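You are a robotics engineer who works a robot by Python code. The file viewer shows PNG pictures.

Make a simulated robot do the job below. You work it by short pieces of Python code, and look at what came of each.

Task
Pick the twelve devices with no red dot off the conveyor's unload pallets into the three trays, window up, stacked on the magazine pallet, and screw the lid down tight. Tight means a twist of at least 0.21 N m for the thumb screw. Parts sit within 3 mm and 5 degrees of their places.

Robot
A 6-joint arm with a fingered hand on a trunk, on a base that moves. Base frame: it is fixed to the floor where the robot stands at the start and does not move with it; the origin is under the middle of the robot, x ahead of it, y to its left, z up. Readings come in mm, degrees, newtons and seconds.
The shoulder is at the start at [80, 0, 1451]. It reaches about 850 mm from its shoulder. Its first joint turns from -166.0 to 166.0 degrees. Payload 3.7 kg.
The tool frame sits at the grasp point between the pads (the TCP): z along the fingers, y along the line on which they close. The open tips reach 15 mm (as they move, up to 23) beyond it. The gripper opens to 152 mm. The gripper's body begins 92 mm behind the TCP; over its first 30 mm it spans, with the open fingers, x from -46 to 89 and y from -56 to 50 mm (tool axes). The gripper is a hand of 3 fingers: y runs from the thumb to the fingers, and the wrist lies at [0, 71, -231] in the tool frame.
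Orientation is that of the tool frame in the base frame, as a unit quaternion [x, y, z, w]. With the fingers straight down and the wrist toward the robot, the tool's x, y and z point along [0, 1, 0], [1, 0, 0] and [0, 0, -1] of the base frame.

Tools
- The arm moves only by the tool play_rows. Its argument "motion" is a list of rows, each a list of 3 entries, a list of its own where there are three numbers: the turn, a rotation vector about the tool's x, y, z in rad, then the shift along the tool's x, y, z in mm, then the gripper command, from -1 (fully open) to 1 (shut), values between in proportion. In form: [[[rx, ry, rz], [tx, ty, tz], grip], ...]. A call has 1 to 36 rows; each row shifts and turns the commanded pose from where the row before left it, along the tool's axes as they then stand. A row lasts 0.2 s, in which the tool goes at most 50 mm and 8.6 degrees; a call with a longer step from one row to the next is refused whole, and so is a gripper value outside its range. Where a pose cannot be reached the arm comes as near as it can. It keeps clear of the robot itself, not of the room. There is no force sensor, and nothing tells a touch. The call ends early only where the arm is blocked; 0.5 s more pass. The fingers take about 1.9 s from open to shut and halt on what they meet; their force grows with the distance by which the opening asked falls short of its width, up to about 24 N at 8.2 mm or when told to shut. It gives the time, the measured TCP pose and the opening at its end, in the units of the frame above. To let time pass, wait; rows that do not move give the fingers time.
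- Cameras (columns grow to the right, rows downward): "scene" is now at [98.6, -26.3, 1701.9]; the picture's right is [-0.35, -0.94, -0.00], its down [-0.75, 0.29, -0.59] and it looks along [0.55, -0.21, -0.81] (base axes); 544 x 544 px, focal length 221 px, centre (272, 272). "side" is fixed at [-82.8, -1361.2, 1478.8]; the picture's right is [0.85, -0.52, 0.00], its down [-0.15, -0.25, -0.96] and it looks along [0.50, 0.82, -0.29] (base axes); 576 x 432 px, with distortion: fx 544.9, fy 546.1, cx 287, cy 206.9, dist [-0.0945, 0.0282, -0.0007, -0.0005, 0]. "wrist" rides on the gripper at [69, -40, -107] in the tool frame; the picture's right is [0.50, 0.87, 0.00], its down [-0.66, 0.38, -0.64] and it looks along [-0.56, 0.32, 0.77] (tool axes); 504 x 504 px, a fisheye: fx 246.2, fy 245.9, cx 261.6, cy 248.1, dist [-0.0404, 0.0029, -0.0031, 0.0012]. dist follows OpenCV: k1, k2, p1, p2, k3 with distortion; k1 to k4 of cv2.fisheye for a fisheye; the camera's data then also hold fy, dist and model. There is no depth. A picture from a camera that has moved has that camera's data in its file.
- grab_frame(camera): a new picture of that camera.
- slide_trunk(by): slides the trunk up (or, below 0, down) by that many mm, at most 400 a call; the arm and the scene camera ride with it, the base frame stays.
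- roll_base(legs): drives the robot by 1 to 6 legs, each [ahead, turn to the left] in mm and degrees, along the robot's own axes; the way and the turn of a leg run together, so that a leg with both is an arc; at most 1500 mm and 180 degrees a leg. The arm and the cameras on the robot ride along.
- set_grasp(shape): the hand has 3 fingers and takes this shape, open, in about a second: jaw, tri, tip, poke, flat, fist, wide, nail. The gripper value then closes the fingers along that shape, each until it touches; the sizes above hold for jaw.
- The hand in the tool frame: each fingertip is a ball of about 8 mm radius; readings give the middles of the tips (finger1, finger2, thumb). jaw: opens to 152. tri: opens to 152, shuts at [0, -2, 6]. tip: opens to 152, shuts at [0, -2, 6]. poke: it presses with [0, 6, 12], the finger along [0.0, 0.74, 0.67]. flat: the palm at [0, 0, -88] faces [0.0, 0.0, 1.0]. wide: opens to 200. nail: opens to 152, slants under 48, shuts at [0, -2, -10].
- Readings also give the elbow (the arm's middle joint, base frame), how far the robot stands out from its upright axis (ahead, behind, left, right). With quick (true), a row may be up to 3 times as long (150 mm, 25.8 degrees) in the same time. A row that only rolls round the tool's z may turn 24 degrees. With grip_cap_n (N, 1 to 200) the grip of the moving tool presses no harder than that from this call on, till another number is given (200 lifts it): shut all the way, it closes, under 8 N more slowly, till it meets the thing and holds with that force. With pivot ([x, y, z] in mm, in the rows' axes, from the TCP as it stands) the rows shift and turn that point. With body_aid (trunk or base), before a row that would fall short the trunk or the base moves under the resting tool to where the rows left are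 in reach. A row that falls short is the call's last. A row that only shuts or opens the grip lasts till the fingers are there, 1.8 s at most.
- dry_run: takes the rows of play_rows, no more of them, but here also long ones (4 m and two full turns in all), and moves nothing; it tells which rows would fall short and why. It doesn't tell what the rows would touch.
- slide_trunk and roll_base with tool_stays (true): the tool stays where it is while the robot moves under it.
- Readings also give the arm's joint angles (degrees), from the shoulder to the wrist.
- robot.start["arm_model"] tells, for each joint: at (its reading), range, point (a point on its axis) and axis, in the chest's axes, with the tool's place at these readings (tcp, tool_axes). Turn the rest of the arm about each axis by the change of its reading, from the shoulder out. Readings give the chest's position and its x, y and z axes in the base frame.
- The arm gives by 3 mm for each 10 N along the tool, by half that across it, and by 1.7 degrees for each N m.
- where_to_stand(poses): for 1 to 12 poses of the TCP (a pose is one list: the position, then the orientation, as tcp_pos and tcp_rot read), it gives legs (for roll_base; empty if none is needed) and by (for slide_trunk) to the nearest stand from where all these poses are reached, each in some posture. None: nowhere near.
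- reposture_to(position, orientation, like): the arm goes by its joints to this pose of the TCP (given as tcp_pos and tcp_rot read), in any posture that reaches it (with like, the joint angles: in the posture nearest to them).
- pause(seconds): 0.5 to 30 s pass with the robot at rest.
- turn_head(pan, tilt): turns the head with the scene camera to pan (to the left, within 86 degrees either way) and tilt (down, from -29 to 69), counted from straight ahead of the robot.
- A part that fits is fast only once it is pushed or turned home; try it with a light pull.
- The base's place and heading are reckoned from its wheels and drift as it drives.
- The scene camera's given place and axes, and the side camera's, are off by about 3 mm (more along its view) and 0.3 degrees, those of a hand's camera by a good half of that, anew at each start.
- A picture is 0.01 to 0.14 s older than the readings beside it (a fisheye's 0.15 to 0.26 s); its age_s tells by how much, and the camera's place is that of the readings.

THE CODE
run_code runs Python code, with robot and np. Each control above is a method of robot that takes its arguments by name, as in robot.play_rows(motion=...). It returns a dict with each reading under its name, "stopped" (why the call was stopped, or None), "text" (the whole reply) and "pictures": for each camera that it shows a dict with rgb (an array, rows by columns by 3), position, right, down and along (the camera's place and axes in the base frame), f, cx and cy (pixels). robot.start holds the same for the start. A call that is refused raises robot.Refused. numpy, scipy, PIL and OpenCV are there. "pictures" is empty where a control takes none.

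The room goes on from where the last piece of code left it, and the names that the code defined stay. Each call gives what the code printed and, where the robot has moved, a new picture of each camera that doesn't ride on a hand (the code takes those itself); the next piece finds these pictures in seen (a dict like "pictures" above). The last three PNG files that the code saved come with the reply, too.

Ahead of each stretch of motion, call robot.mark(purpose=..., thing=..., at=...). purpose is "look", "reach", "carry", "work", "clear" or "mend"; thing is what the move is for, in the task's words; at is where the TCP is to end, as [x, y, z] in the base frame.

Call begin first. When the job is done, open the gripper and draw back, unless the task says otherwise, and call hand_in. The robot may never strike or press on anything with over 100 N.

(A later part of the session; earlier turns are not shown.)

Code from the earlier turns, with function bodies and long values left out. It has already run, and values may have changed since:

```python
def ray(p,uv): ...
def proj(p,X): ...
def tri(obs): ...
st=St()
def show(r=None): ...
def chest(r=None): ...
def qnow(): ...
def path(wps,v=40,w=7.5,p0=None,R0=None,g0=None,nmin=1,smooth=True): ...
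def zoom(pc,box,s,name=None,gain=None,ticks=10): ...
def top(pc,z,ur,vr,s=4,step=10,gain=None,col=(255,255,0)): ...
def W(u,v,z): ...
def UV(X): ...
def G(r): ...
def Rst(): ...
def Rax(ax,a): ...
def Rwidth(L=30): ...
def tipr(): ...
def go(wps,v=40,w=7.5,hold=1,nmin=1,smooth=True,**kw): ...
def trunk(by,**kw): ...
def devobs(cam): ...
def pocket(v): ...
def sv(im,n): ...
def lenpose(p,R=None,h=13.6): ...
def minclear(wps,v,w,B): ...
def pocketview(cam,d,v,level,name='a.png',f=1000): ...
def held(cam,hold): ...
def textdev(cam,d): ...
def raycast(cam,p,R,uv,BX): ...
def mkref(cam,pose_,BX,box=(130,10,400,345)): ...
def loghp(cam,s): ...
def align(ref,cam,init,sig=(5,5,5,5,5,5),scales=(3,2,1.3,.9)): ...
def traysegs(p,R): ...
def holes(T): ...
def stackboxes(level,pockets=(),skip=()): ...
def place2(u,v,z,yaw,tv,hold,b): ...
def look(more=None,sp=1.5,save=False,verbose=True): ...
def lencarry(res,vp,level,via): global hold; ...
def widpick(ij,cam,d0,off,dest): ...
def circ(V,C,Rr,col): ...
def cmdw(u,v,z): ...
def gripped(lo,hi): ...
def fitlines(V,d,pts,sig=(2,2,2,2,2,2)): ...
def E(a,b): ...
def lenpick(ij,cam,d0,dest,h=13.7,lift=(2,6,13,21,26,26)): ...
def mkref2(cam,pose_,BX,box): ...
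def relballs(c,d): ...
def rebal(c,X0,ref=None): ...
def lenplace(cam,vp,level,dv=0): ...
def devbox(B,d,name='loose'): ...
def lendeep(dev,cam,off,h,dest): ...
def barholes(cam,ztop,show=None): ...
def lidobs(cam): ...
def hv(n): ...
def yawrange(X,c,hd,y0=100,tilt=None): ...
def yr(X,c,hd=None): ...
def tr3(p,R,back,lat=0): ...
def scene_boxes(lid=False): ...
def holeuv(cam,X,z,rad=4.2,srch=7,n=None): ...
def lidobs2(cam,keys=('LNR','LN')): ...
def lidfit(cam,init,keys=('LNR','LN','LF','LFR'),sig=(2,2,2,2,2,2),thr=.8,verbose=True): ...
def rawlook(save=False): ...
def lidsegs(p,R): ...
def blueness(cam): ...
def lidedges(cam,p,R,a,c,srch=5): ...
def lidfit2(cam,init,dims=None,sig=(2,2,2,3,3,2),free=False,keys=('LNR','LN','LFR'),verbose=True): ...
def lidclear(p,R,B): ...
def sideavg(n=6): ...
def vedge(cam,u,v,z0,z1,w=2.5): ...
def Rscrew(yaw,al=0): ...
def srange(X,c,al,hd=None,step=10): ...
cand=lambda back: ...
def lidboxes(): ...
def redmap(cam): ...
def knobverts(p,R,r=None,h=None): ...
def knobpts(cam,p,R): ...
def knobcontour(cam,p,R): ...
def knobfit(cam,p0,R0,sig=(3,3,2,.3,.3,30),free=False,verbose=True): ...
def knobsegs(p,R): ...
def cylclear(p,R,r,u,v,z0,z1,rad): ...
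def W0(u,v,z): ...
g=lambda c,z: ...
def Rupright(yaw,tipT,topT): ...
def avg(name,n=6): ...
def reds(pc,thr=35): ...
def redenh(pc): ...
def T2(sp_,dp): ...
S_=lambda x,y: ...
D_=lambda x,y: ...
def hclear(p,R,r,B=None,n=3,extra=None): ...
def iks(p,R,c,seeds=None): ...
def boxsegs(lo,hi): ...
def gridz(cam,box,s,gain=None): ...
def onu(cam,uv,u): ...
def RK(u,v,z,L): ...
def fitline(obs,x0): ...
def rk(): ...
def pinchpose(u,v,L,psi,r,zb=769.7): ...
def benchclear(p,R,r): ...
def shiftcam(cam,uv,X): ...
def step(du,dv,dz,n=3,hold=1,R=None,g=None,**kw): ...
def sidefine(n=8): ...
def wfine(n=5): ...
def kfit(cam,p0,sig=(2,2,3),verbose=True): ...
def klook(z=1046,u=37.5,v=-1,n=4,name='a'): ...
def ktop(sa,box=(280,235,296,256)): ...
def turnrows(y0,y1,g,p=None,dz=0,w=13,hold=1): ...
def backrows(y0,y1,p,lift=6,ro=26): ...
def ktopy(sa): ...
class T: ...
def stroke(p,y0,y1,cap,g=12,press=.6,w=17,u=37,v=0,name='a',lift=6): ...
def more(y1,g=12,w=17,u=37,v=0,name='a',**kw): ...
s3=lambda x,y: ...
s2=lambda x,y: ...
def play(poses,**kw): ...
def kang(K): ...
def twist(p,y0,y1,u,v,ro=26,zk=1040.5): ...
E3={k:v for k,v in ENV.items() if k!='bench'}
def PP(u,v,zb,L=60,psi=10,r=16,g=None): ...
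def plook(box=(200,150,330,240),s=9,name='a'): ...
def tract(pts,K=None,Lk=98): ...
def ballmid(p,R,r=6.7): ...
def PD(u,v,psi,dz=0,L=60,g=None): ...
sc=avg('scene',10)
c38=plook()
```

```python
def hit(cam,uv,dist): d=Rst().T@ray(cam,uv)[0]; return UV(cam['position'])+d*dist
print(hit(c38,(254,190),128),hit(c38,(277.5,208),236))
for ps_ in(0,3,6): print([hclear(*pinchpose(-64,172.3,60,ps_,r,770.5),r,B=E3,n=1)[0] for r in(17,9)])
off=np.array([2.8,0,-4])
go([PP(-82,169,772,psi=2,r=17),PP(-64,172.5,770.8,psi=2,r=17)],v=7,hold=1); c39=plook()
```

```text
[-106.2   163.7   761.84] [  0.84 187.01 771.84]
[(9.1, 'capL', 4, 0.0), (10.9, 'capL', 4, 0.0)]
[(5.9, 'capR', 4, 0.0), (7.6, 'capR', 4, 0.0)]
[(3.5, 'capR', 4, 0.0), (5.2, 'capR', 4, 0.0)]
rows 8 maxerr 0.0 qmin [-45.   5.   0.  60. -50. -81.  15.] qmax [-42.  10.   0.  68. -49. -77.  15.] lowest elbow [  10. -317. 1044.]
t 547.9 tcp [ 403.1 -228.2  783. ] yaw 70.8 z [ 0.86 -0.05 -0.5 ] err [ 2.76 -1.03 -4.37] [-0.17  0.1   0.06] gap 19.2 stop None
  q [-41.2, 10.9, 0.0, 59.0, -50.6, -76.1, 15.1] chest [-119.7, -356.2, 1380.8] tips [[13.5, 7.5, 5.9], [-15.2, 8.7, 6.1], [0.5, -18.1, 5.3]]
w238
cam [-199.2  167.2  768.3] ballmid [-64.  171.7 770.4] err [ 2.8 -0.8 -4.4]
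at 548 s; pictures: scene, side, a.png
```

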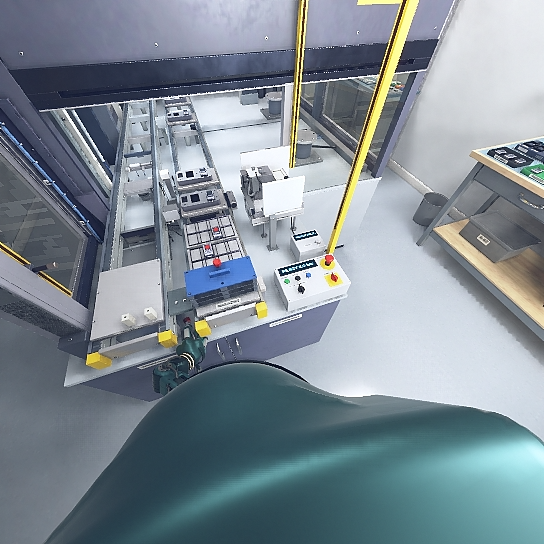

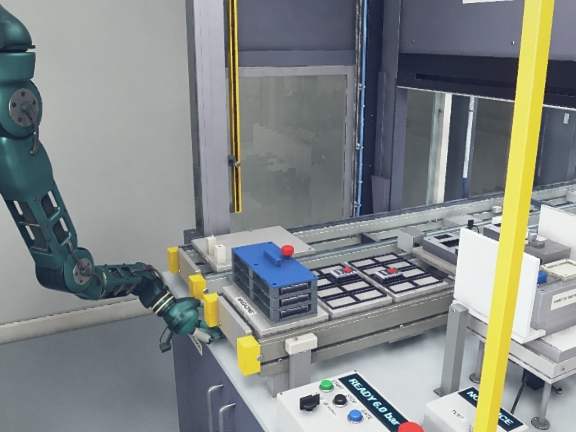

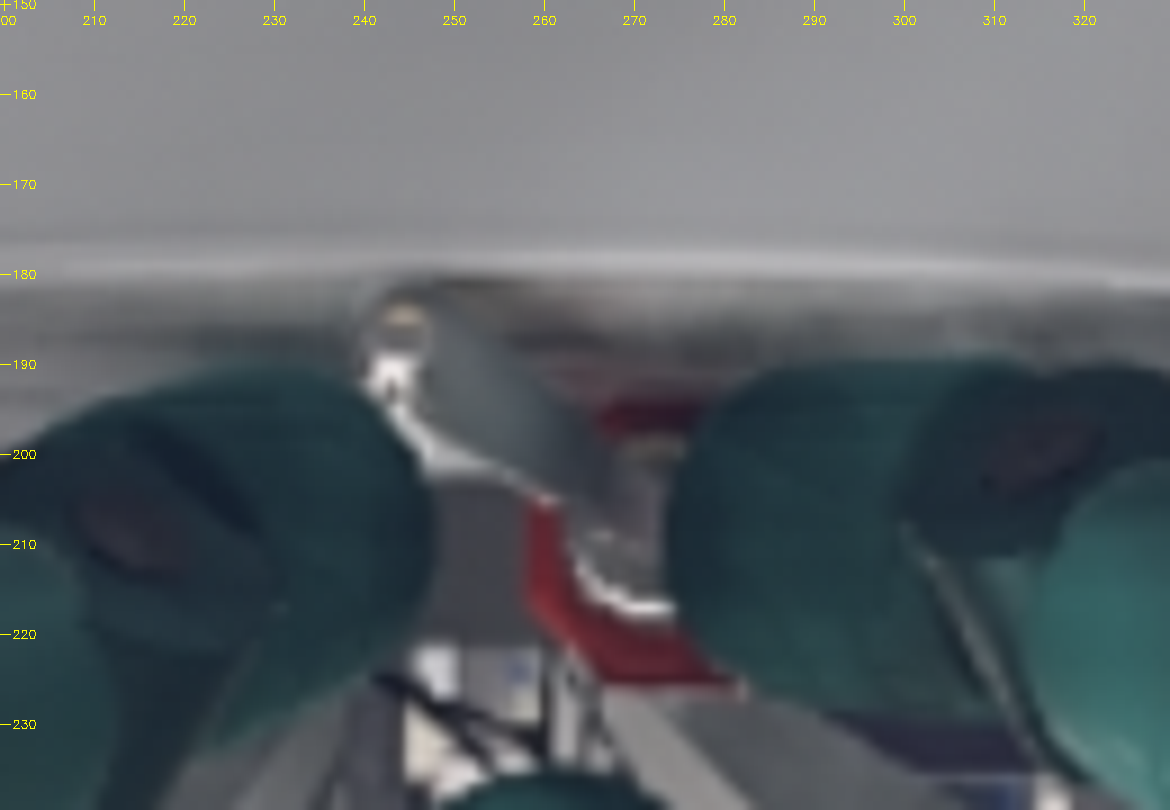

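```python
X,e=tri([(c38,(254,190)),(c39,(244,186.5))]); print(UV(X),e)
p=st.p.copy(); d=pinchpose(0,0,60,2,9,770)[0]-pinchpose(0,0,60,2,17,770)[0]; print(Rst().T@d)
play([(p+d*s_-[0,0,.3*s_],st.R,G(r)) for s_,r in((.4,14),(.85,11),(1,8),(1,8))],grip_cap_n=12); show(); tipr(); c40=plook()
```

```text
[-106.87  163.81  761.47] [array([ 0.2, -0.8]), array([-0.3,  1.1])]
[-1.79 -0.06 -3.58]
t 549.7 tcp [ 401.  -227.   780.3] yaw 70.8 z [ 0.86 -0.05 -0.5 ] err [ 2.45  0.08 -3.18] [-0.17  0.1   0.06] gap 0.0 stop None
  q [-41.5, 11.1, 0.0, 58.0, -50.7, -75.7, 16.0] chest [-119.7, -356.2, 1380.9] tips [[6.1, 4.2, 7.2], [-5.7, 3.0, 6.3], [0.2, -6.3, 5.6]]
   t 549.7 gap 0.0 r [7.41 6.44 6.3 ] z [7.2 6.3 5.6]
w239
cam [-201.4  168.2  765.6] ballmid [-63.9 172.8 772.3] err [ 2.4  0.3 -3.2]
at 550 s; pictures: scene, side, a.png
```

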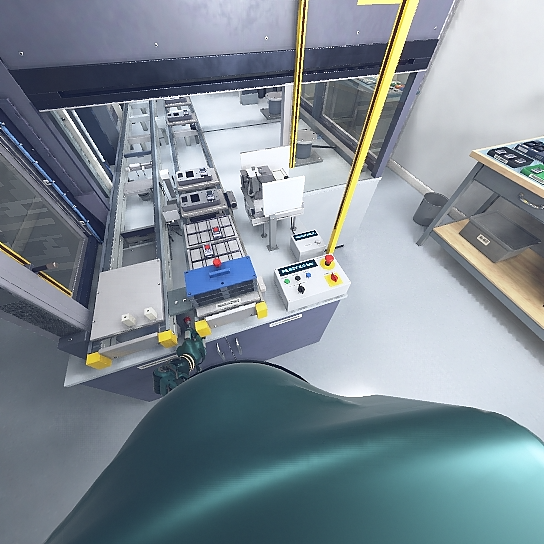

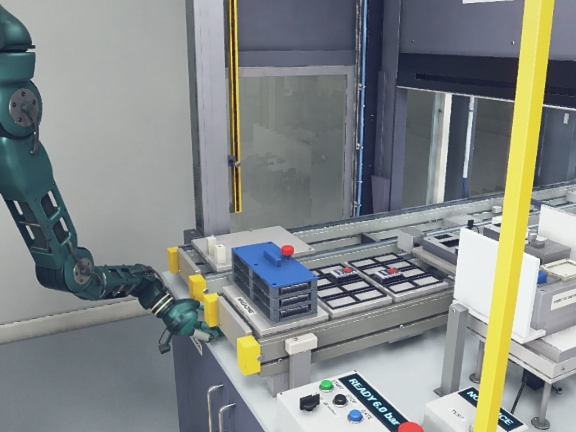

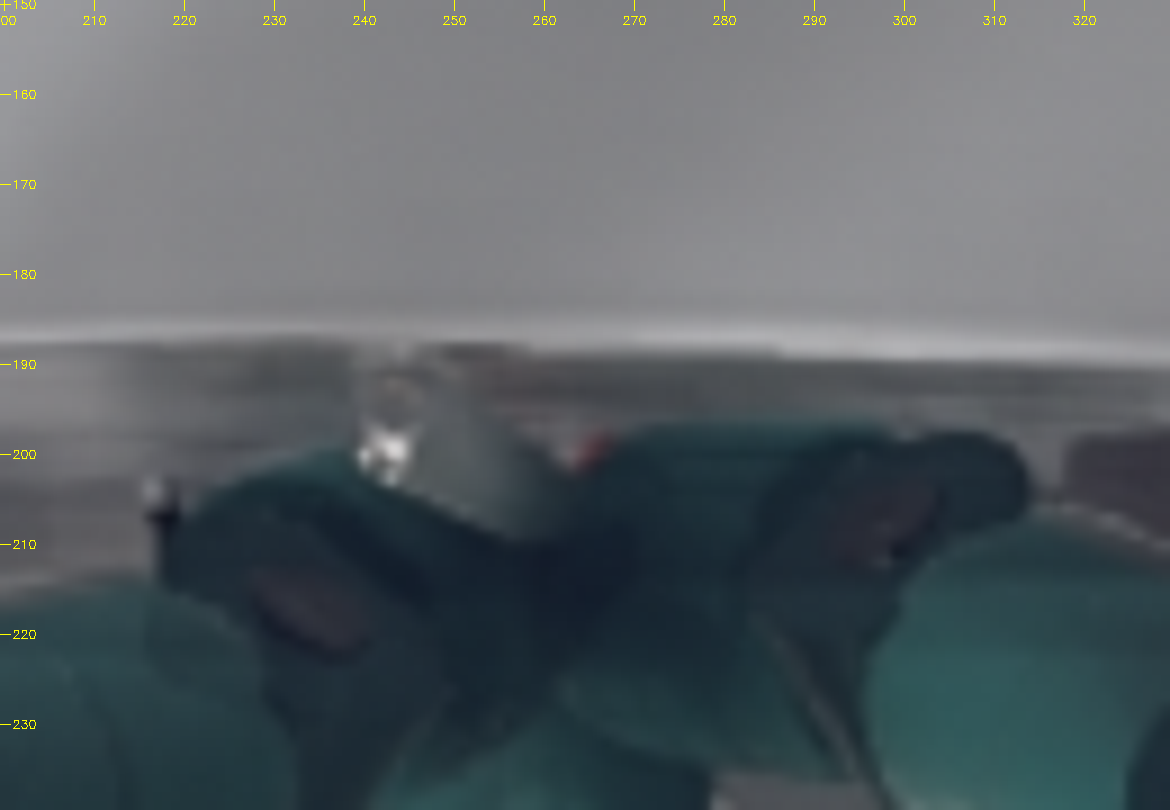

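```python
zc=ballmid(st.p,st.R)[2]-.6
go([PD(-86,170.5,-1),PD(-109,169,-4)],v=6,w=2,hold=1); c41=plook((190,130,330,240),8)
sc=avg('scene',10); sv(top(sc,772,(-180,40),(90,260),4.5,step=10,gain=(0,220)),'b')
```

```text
rows 10 maxerr 0.0 qmin [-49.   7.   0.  60. -50. -86.  16.] qmax [-42.  10.   0.  64. -47. -77.  23.] lowest elbow [  16. -305. 1047.]
t 552.2 tcp [ 354.7 -228.1  779.1] yaw 64.9 z [ 0.85 -0.14 -0.5 ] err [ 2.04 -1.08 -3.78] [-0.12 -0.02  0.06] gap 0.0 stop None
  q [-48.2, 7.7, 0.0, 62.2, -47.6, -85.2, 23.3] chest [-119.8, -356.2, 1380.8] tips [[4.8, 3.3, 6.3], [-7.3, 4.1, 6.9], [0.2, -6.3, 5.6]]
w240
cam [-247.1  176.9  764.1] ballmid [-109.9  167.1  771.1] err [ 2.1 -0.9 -3.8]
at 552 s; pictures: scene, side, a.png, b.png
```

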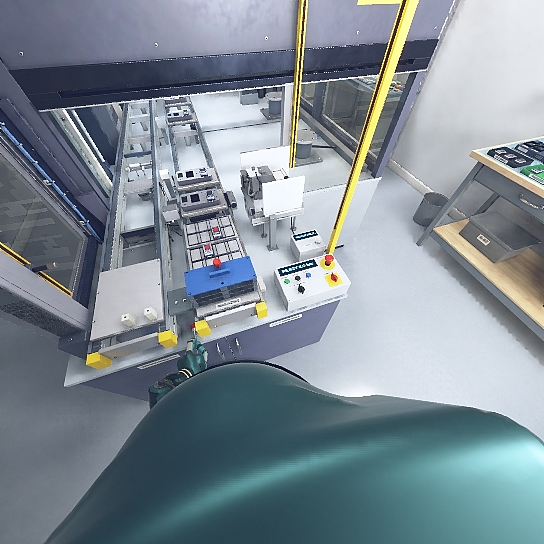

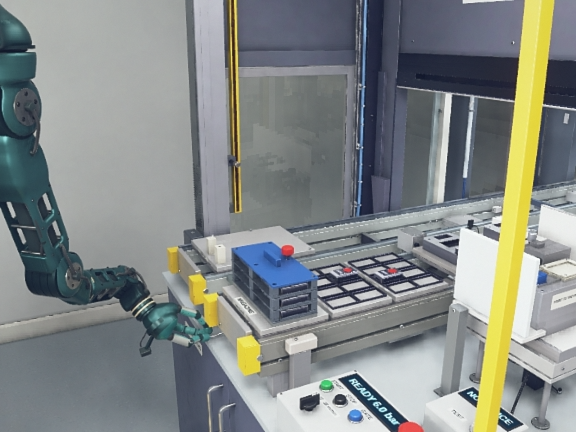

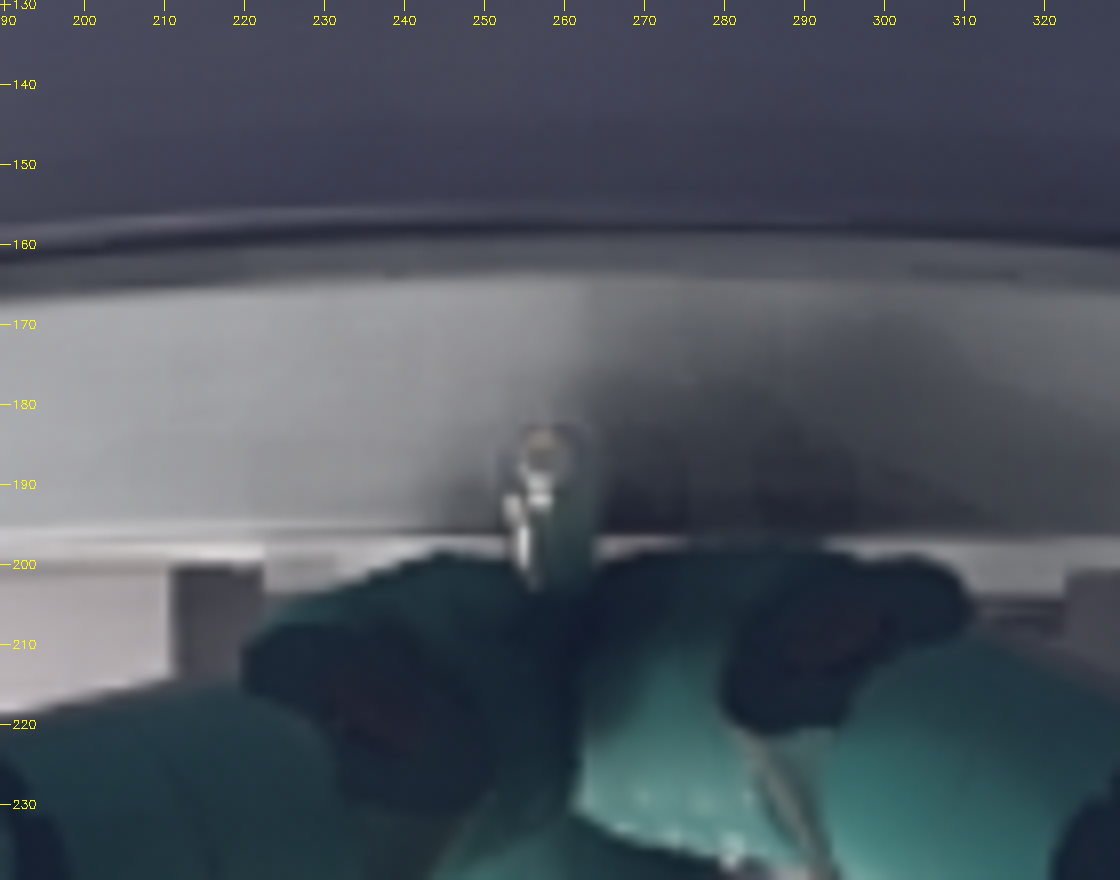

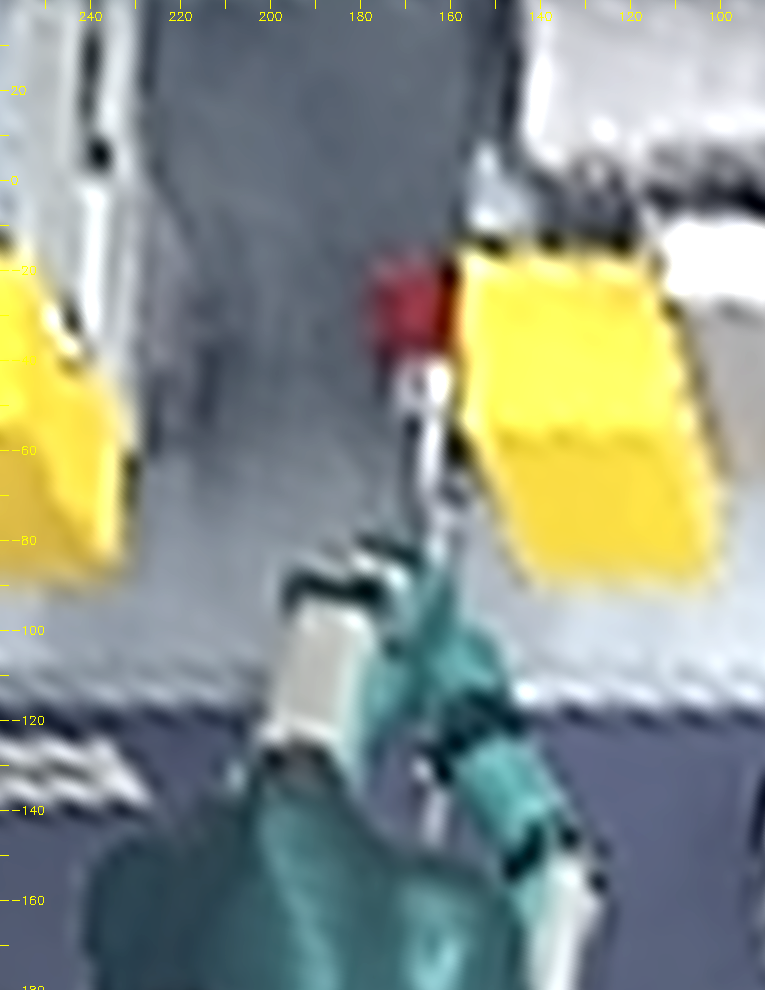

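```python
def cagepose(u,v,z,L,psi): R=Rax([0,0,1],psi)@Rwidth(L); return W(u,v,z)-R@[0,0,7.5],R
c_=chest()[0]
for L in(70,78,85):
    for X in((-126,167,761.5),(-160,167,761.5),(-135,170,800),(-140,172,900)):
        p,R=cagepose(*X,L,-2); print(L,X,iks(p,R,c_,seeds=[np.degrees(qnow())]),hclear(p,R,17,n=2))
print(hit(c41,(258,188),106),hit(c41,(259,200),134))
```

```text
70 (-126, 167, 761.5) [([-54, 8, 0, 48, -56, -79, 43], [-448.0, 70.0, 1048.0])] [(4.4, 'bench', 0, 0.0), (24.2, 'cabinet', 0, 0.0)]
70 (-160, 167, 761.5) [([-60, 5, 0, 53, -53, -84, 45], [-466.0, 56.0, 1044.0])] [(33.5, 'bench', 1, 0.0), (50.3, 'capR', 1, 1.0)]
70 (-135, 170, 800) [([-56, 3, 0, 66, -54, -88, 34], [-468.0, 43.0, 1042.0])] [(28.1, 'bench', 0, 0.0), (30.7, 'capR', 1, 0.5)]
70 (-140, 172, 900) [([-57, -3, 0, 95, -55, -102, 15], [-486.0, 16.0, 1038.0])] [(18.0, 'capL', 0, 0.1), (20.2, 'capR', 2, 0.0)]
78 (-126, 167, 761.5) [([-57, 16, 0, 27, -64, -75, 62], [-429.0, 108.0, 1062.0])] [(3.1, 'bench', 0, 0.0), (22.8, 'cabinet', 0, 0.0)]
78 (-160, 167, 761.5) [([-63, 10, 0, 36, -59, -81, 61], [-454.0, 87.0, 1052.0])] [(36.2, 'bench', 1, 0.0), (54.4, 'capR', 1, 1.0)]
78 (-135, 170, 800) [([-59, 5, 0, 55, -60, -85, 47], [-463.0, 57.0, 1044.0])] [(27.1, 'bench', 0, 0.0), (31.6, 'capR', 1, 0.4)]
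78 (-140, 172, 900) [([-60, -3, 0, 89, -61, -99, 26], [-488.0, 15.0, 1038.0])] [(17.2, 'capL', 0, 0.1), (19.4, 'capR', 2, 0.0)]
85 (-126, 167, 761.5) [] [(1.9, 'bench', 0, 0.0), (21.7, 'cabinet', 0, 0.0)]
85 (-160, 167, 761.5) [] [(35.9, 'bench', 0, 0.0), (54.7, 'cabinet', 0, 0.0)]
85 (-135, 170, 800) [([-60, 10, 0, 40, -66, -83, 61], [-451.0, 83.0, 1051.0])] [(26.4, 'bench', 0, 0.0), (32.4, 'capR', 1, 0.2)]
85 (-140, 172, 900) [([-61, -2, 0, 82, -65, -97, 35], [-486.0, 18.0, 1038.0])] [(16.3, 'capL', 0, 0.2), (18.8, 'capR', 2, 0.0)]
[-141.76  168.1   756.7 ] [-113.58  166.32  761.31]
at 552 s; pictures: none, as the robot has not moved
```

```python
off=np.array([2,-.7,-3.8])
def CP(u,v,z,L=72,psi=-3,g=None): p,R=cagepose(u,v,z,L,psi); return (p-Rst()@off,R,None if g is None else G(g))
wps=[PP(-112,167,773,psi=-4,r=13,g=15),PP(-126,167.3,769,L=65,psi=-3,r=17,g=17),CP(-126,167.3,761.3)]
ps=path(wps,6,4); print([hclear(p_+Rst()@off,R_,17,n=1)[0][0] for p_,R_,g_ in ps])
go(wps,6,4,hold=1); tipr(); c42=plook((190,150,330,270),8)
```

```text
[-1.4, 0.5, 1.1, 4.1, 4.0, 3.7, 3.9, 3.8]
rows 9 maxerr 0.0 qmin [-55.   5.   0.  46. -57. -87.  22.] qmax [-49.  10.   0.  65. -47. -80.  47.] lowest elbow [   4. -311. 1044.]
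t 554.2 tcp [ 336.5 -226.1  763.4] yaw 71.8 z [ 0.94 -0.13 -0.31] err [ 2.41 -0.81 -4.02] [-0.11  0.19  0.14] gap 16.7 stop None
  q [-54.9, 10.2, 0.0, 43.8, -57.1, -79.1, 47.1] chest [-119.7, -356.1, 1380.8] tips [[15.0, 8.0, 6.1], [-14.9, 9.3, 6.3], [-0.4, -17.7, 5.8]]
   t 554.2 gap 16.7 r [17.   17.56 17.7 ] z [6.1 6.3 5.8]
w241
cam [-259.7  174.4  721.5] ballmid [-128.   167.5  751.3] err [ 2.5 -0.6 -4. ]
at 554 s; pictures: scene, side, a.png
```

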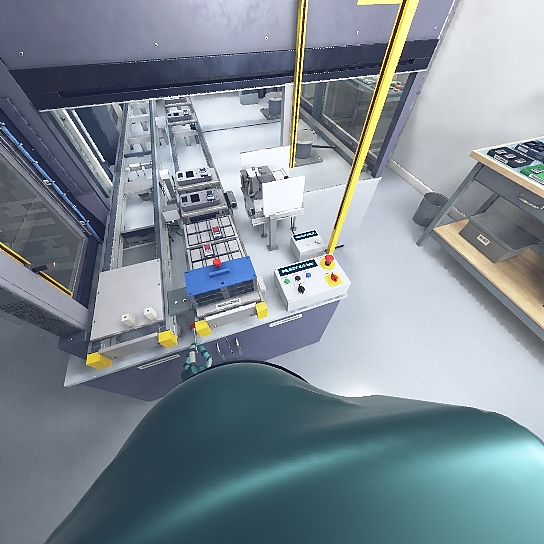

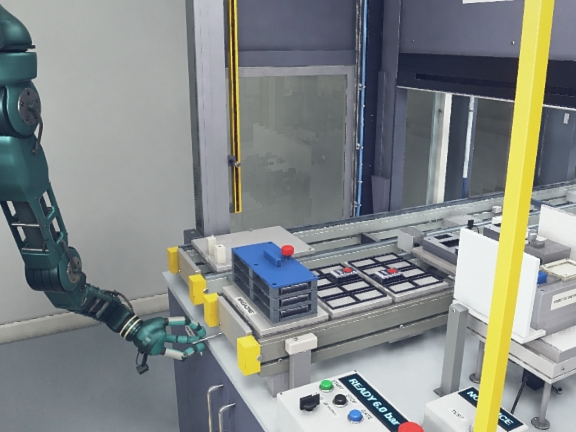

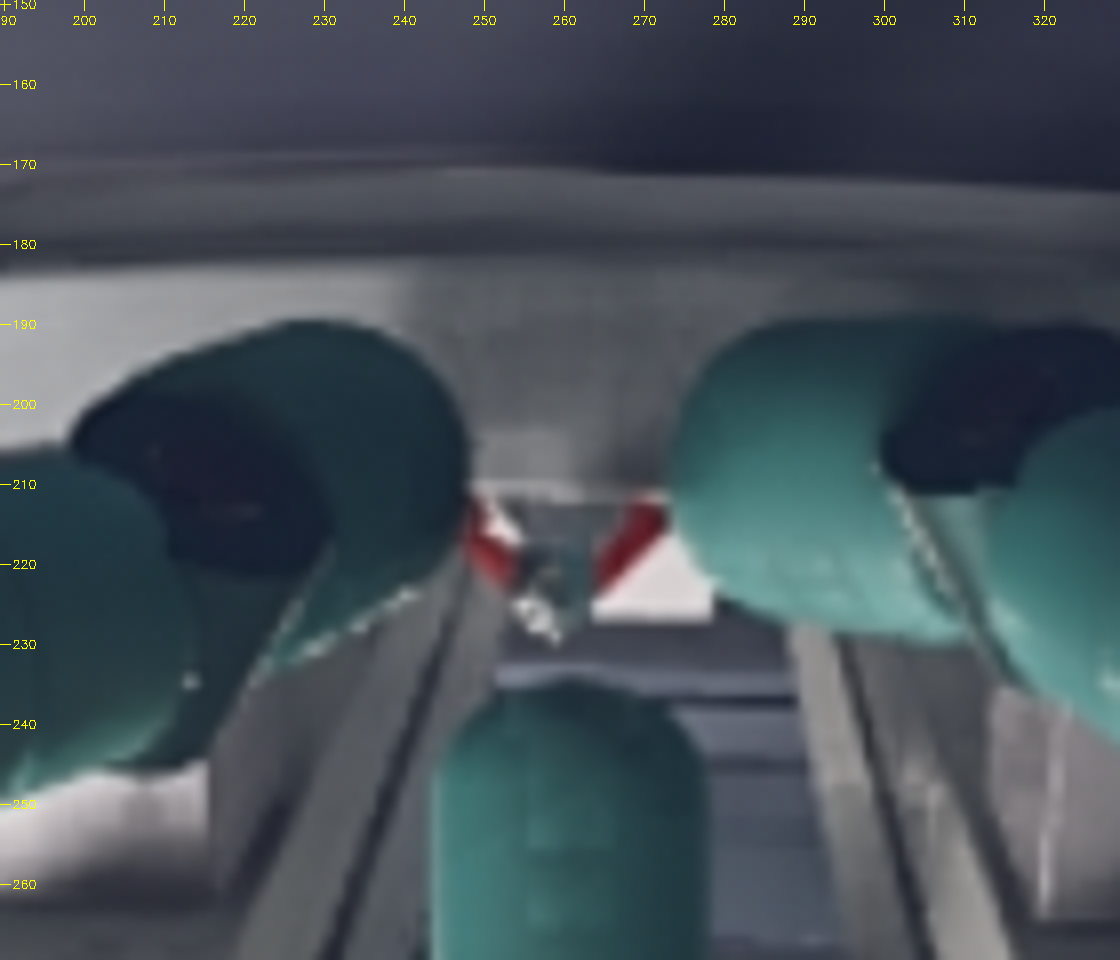

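```python
X,e=tri([(c41,(258,187.5)),(c42,(258.2,223))]); t=c42['tool']; print('tip',UV(X),e,'centre',UV(t[0]+t[1]@[0,0,7.5]),proj(c42,t[0]+t[1]@[0,0,7.5]),'edge',onu(c42,(260,211.3),-113),onu(c41,(260,196),-113))
X,e=tri([(c41,(260,196)),(c42,(260,211.3))]); print(UV(X),e)
```

```text
tip [-138.39  167.27  756.27] [array([-1.2,  0.1]), array([ 1.1, -0.1])] centre [-125.53  167.42  761.06] [[260.86 224.84]] edge [-113.    166.22  756.08] [-113.    166.81  759.09]
[-101.86  165.78  758.69] [array([-0.3,  0. ]), array([ 0.3, -0. ])]
at 554 s; pictures: none, as the robot has not moved
```

```python
p=st.p+Rst()@[1.5,-.8,-3.3]
play([((st.p+p)/2,st.R,G(16)),(p,st.R,G(13)),(p,st.R,G(8)),(p,st.R,G(8))],grip_cap_n=200); show(); tipr(); c43=plook((190,150,330,270),8,'b')
go([(p+Rst()@[-12,0,2],None,None),(p+Rst()@[-32,1,1.5],None,None)],v=6,hold=1); tipr(); c44=plook((190,150,330,270),8)
sc=avg('scene',10); sv(top(sc,772,(-180,40),(90,260),4.5,step=10,gain=(0,220)),'c')
```

```text
t 555.8 tcp [ 338.1 -226.3  760.7] yaw 71.8 z [ 0.94 -0.13 -0.31] err [ 2.59 -0.08 -3.42] [-0.11  0.19  0.14] gap 10.6 stop None
  q [-54.6, 11.0, 0.0, 41.7, -57.5, -78.2, 48.1] chest [-119.9, -356.2, 1380.9] tips [[7.2, 3.8, 4.1], [-9.2, 5.1, 3.8], [0.0, -10.5, 3.7]]
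   t 555.8 gap 10.6 r [ 8.14 10.52 10.5 ] z [4.1 3.8 3.7]
w242
cam [-258.1  174.3  718.8] ballmid [-125.4  167.4  752.4] err [ 2.6  0.1 -3.4]
rows 8 maxerr 0.0 qmin [-61.   7.   0.  44. -57. -84.  47.] qmax [-56.  10.   0.  49. -54. -80.  49.] lowest elbow [  -0. -298. 1046.]
t 557.7 tcp [ 306.7 -223.   763. ] yaw 71.9 z [ 0.94 -0.14 -0.31] err [ 2.97 -0.64 -2.62] [-0.15 -0.12  0.05] gap 11.1 stop None
  q [-60.4, 7.3, 0.0, 47.3, -54.4, -83.2, 49.4] chest [-119.8, -356.2, 1380.9] tips [[6.9, 4.3, 2.7], [-9.2, 5.1, 3.8], [-0.6, -9.0, 4.1]]
   t 557.7 gap 11.1 r [ 8.13 10.52  9.02] z [2.7 3.8 4.1]
w243
cam [-289.5  175.   720.4] ballmid [-156.9  167.9  754.9] err [ 3.  -0.4 -2.6]
at 558 s; pictures: scene, side, b.png, a.png, c.png
```

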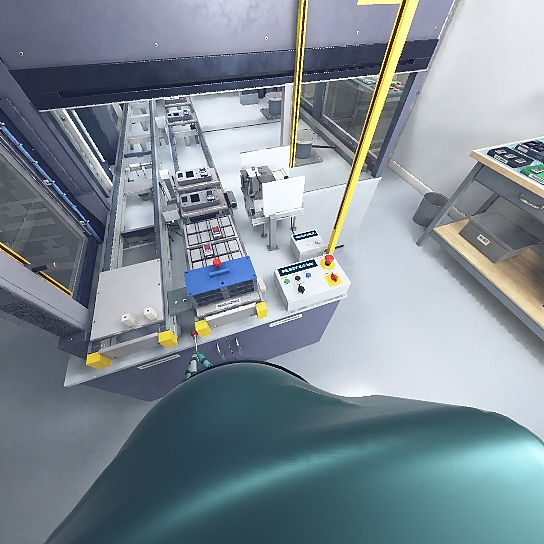

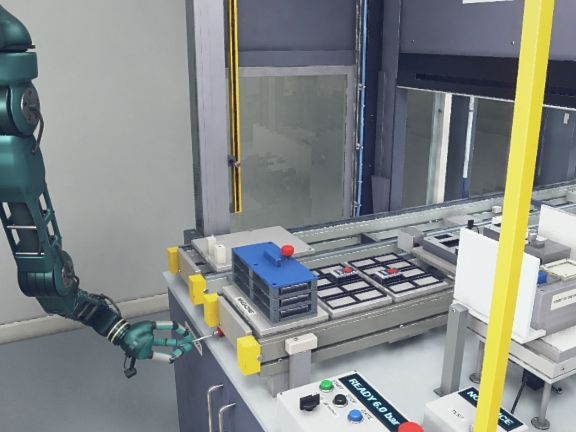

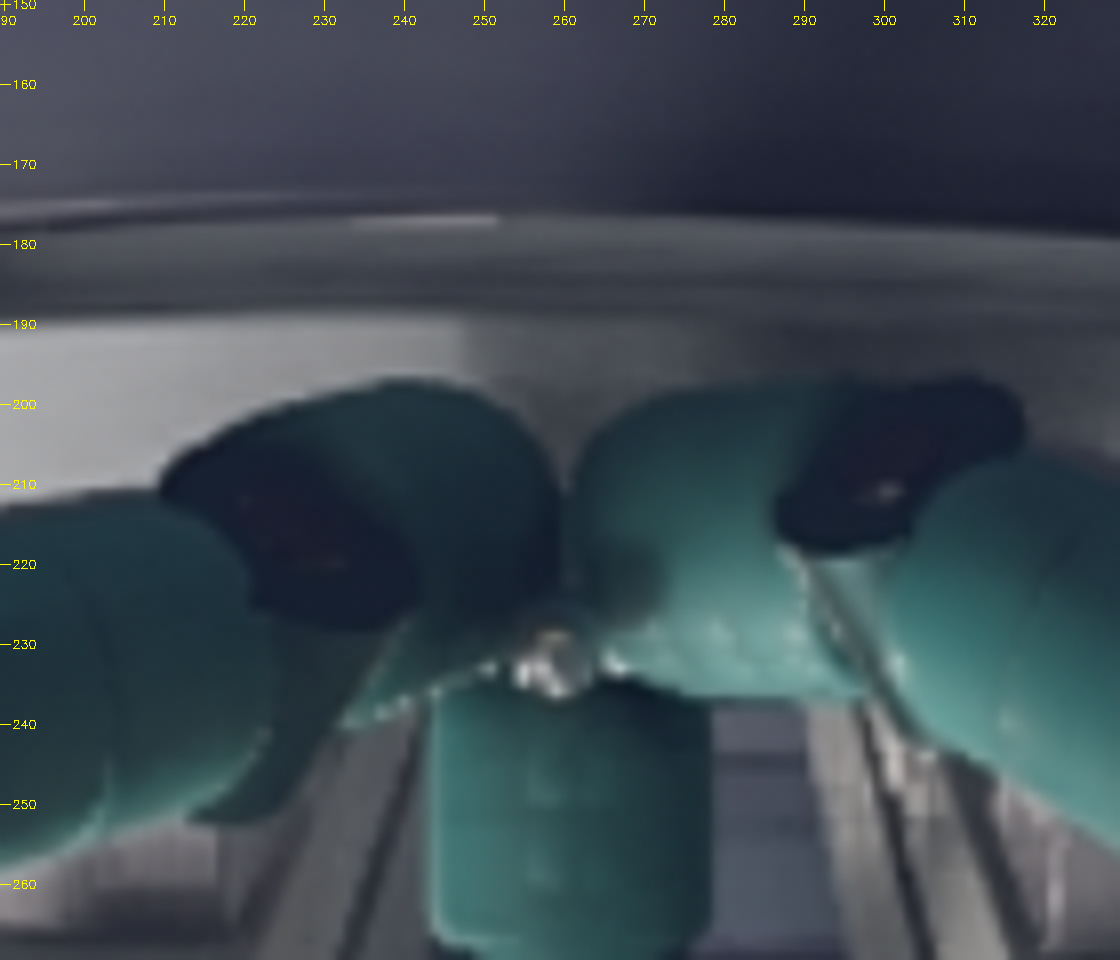

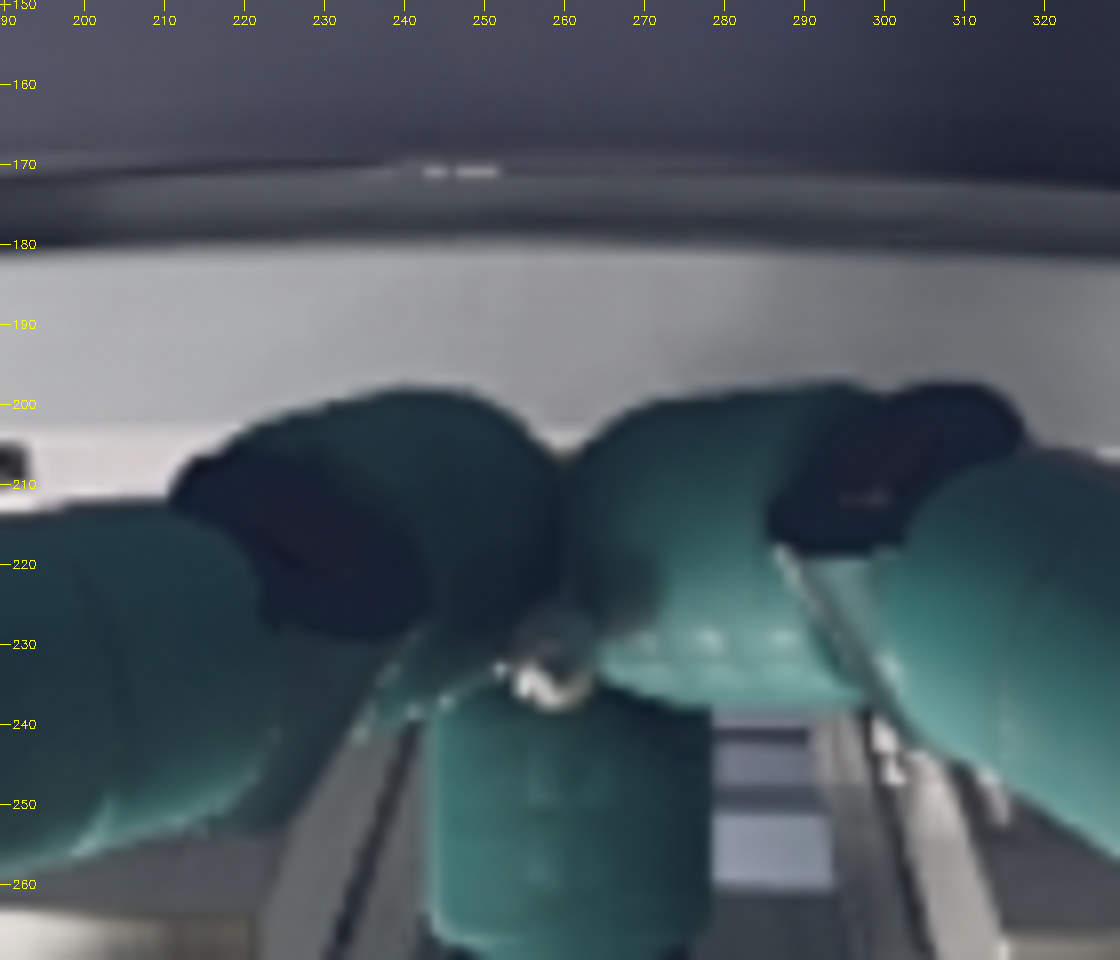

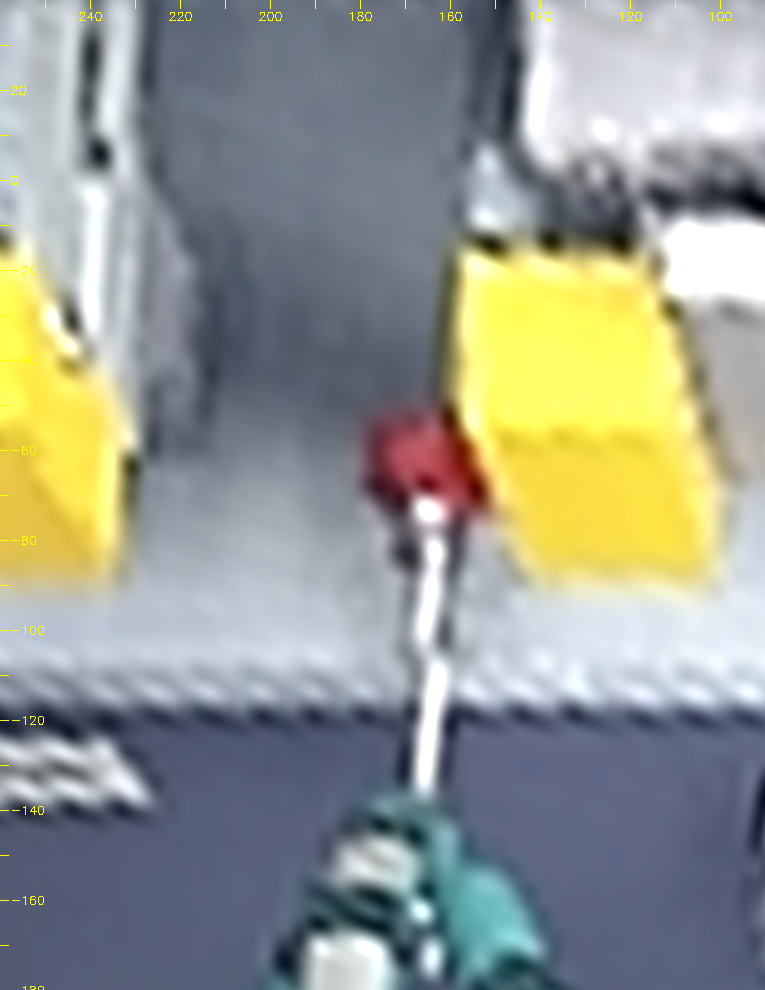

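```python
p2=st.p+[0,0,-9]
play([(st.p+[0,0,dz],st.R,st.g) for dz in(-2,-6,-9)]+[(p2,st.R,G(16))]); tipr(); c45=plook((190,150,330,270),8,'b')
print(UV(c45['tool'][0]+c45['tool'][1]@[0,0,7.5]))
```

```text
t 559.1 gap 15.6 r [ 9.8  11.05 12.5 ] z [3.5 4.  3.6]
w244
cam [-291.3  174.8  710. ] ballmid [-158.9  167.8  743.1] err [ 1.3 -0.4 -4.5]
[-157.18  167.78  749.77]
at 559 s; pictures: scene, side, b.png
```

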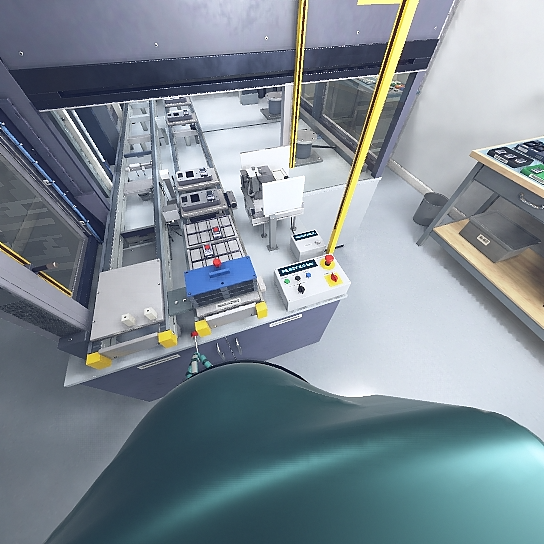

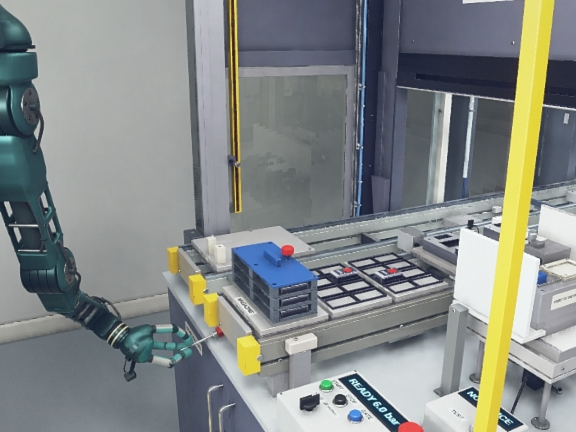

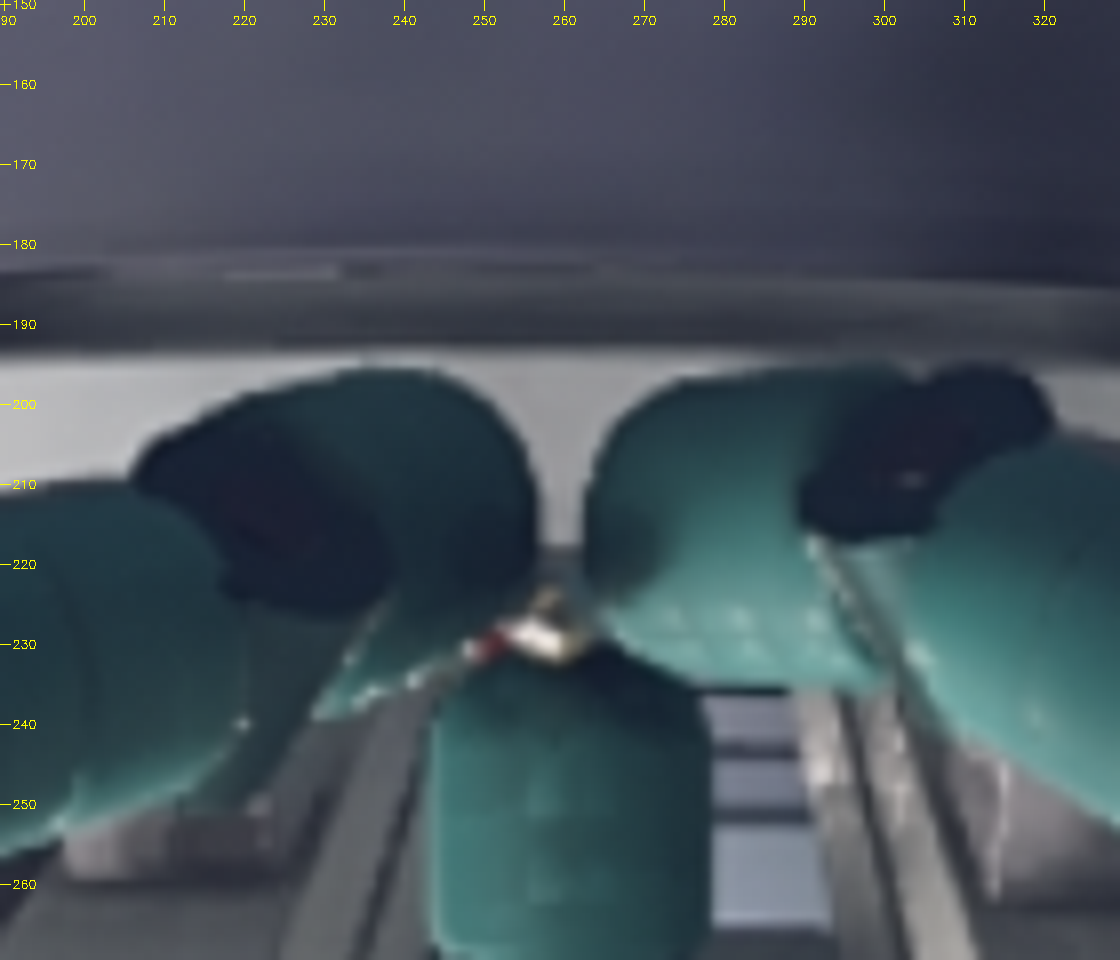

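```python
play([(st.p,st.R,G(20))]); tipr(); c46=plook((190,150,330,270),8,'b'); sa=sidefine(); sv(zoom(sa,(160,305,250,375),12),'c')
```

```text
t 559.8 gap 24.3 r [18.38 20.13 19.5 ] z [6.2 5.7 5.9]
w245
cam [-291.3  174.8  710.1] ballmid [-159.9  167.9  739.2] err [ 1.3 -0.4 -4.4]
at 560 s; pictures: scene, side, b.png, c.png
```

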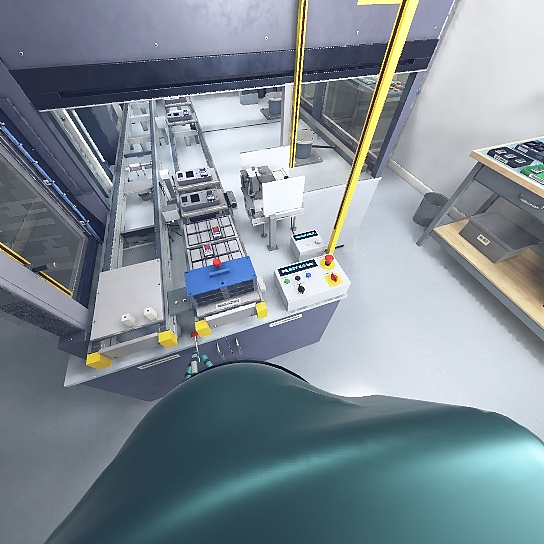

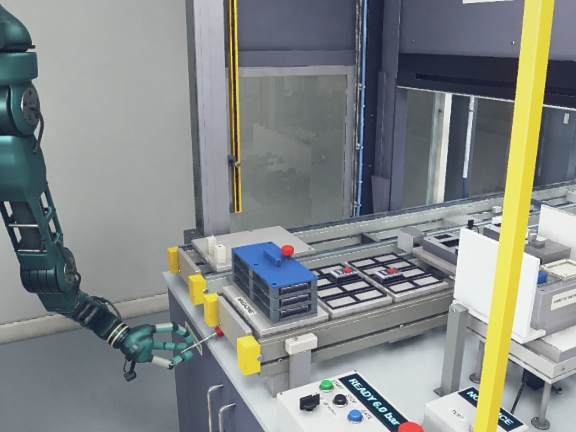

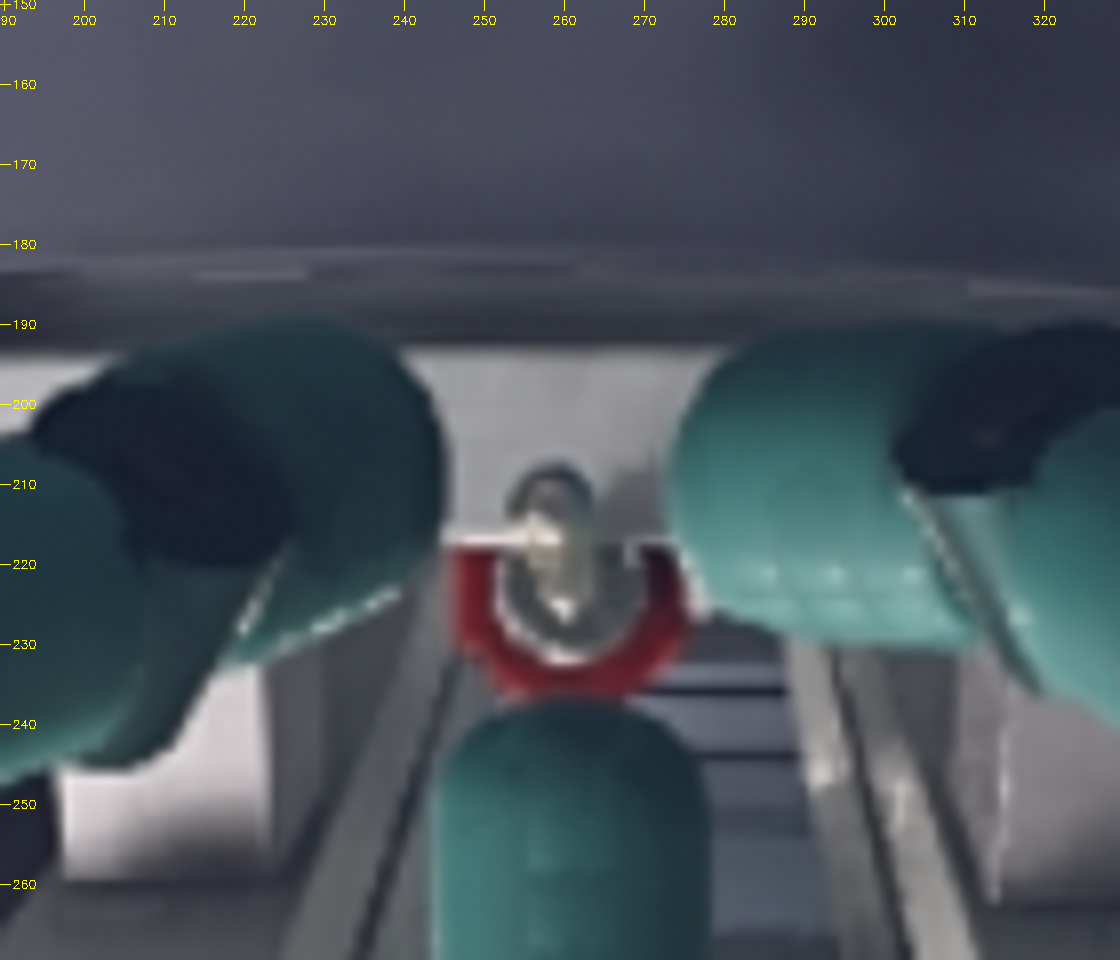

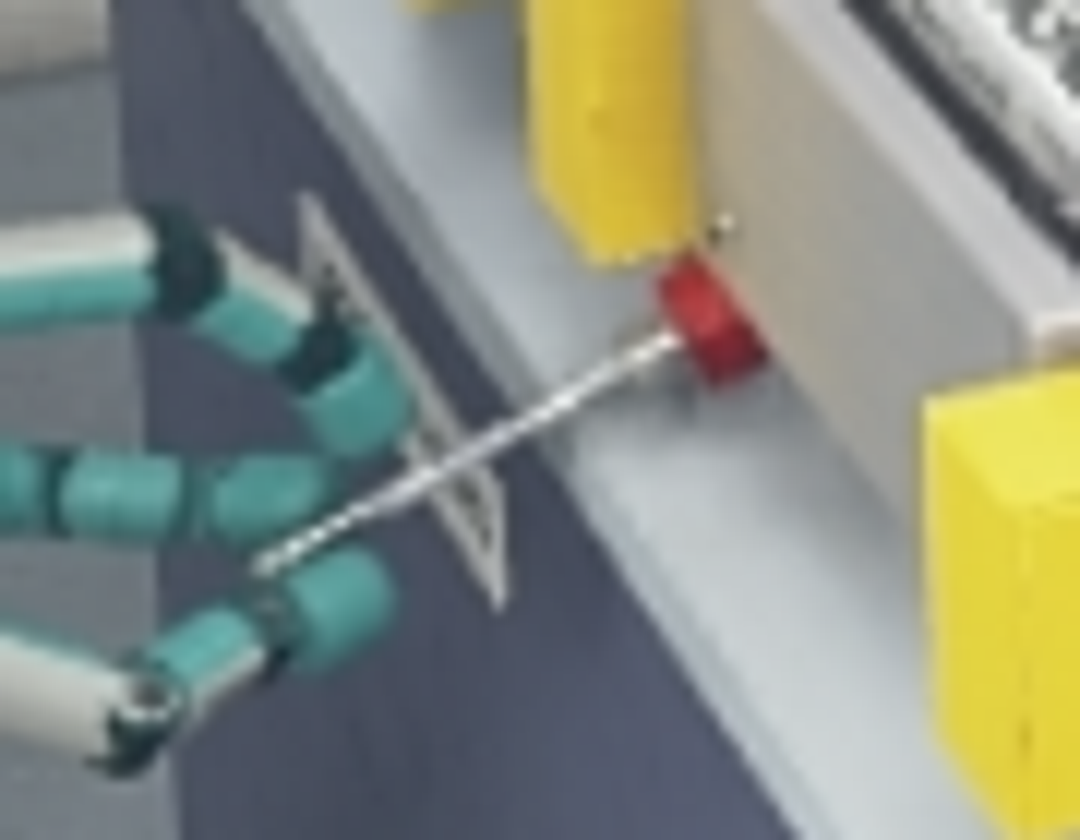

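```python
A=onu(c46,(258.5,212.7),-170); B=onu(c46,(260.3,221),-113); print(A,B,onu(c46,(261,222.5),-70))
zt=B[2]+(A[2]-B[2])*11/57; vt=B[1]+(A[1]-B[1])*11/57; off=np.array([2.6,-.3,-3.6]); print(zt,vt)
wps=[CP(-142,vt,zt-4,g=18),CP(-124,vt,zt+.5,g=17)]
go(wps,8,4,hold=1); tipr(); c47=plook((190,150,330,270),8,'b'); print(UV(c47['tool'][0]+c47['tool'][1]@[0,0,7.5]),onu(c47,(260,220),-113)); sa=sidefine(); sv(zoom(sa,(160,305,250,375),12),'c')
```

```text
[-170.    167.23  739.65] [-113.    165.05  759.95] [-70.   163.36 773.41]
756.0286939436866 165.46973678135421
rows 7 maxerr 0.0 qmin [-60.   9.   0.  43. -57. -82.  48.] qmax [-55.  10.   0.  44. -54. -79.  51.] lowest elbow [   7. -289. 1049.]
t 561.3 tcp [ 339.1 -228.3  757.9] yaw 71.8 z [ 0.94 -0.13 -0.31] err [ 3.82 -0.67 -4.55] [-0.14  0.1   0.13] gap 18.0 stop None
  q [-54.5, 11.3, 0.0, 40.5, -57.7, -77.7, 48.9] chest [-119.7, -356.2, 1380.8] tips [[15.1, 8.6, 5.9], [-15.7, 8.8, 5.9], [0.4, -17.7, 6.8]]
   t 561.3 gap 18.0 r [17.38 18.   17.7 ] z [5.9 5.9 6.8]
w246
cam [-256.9  172.4  715.8] ballmid [-125.2  165.6  745.7] err [ 3.9 -0.3 -4.5]
[-122.74  165.46  755.57] [-113.    164.42  755.39]
at 561 s; pictures: scene, side, b.png, c.png
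```

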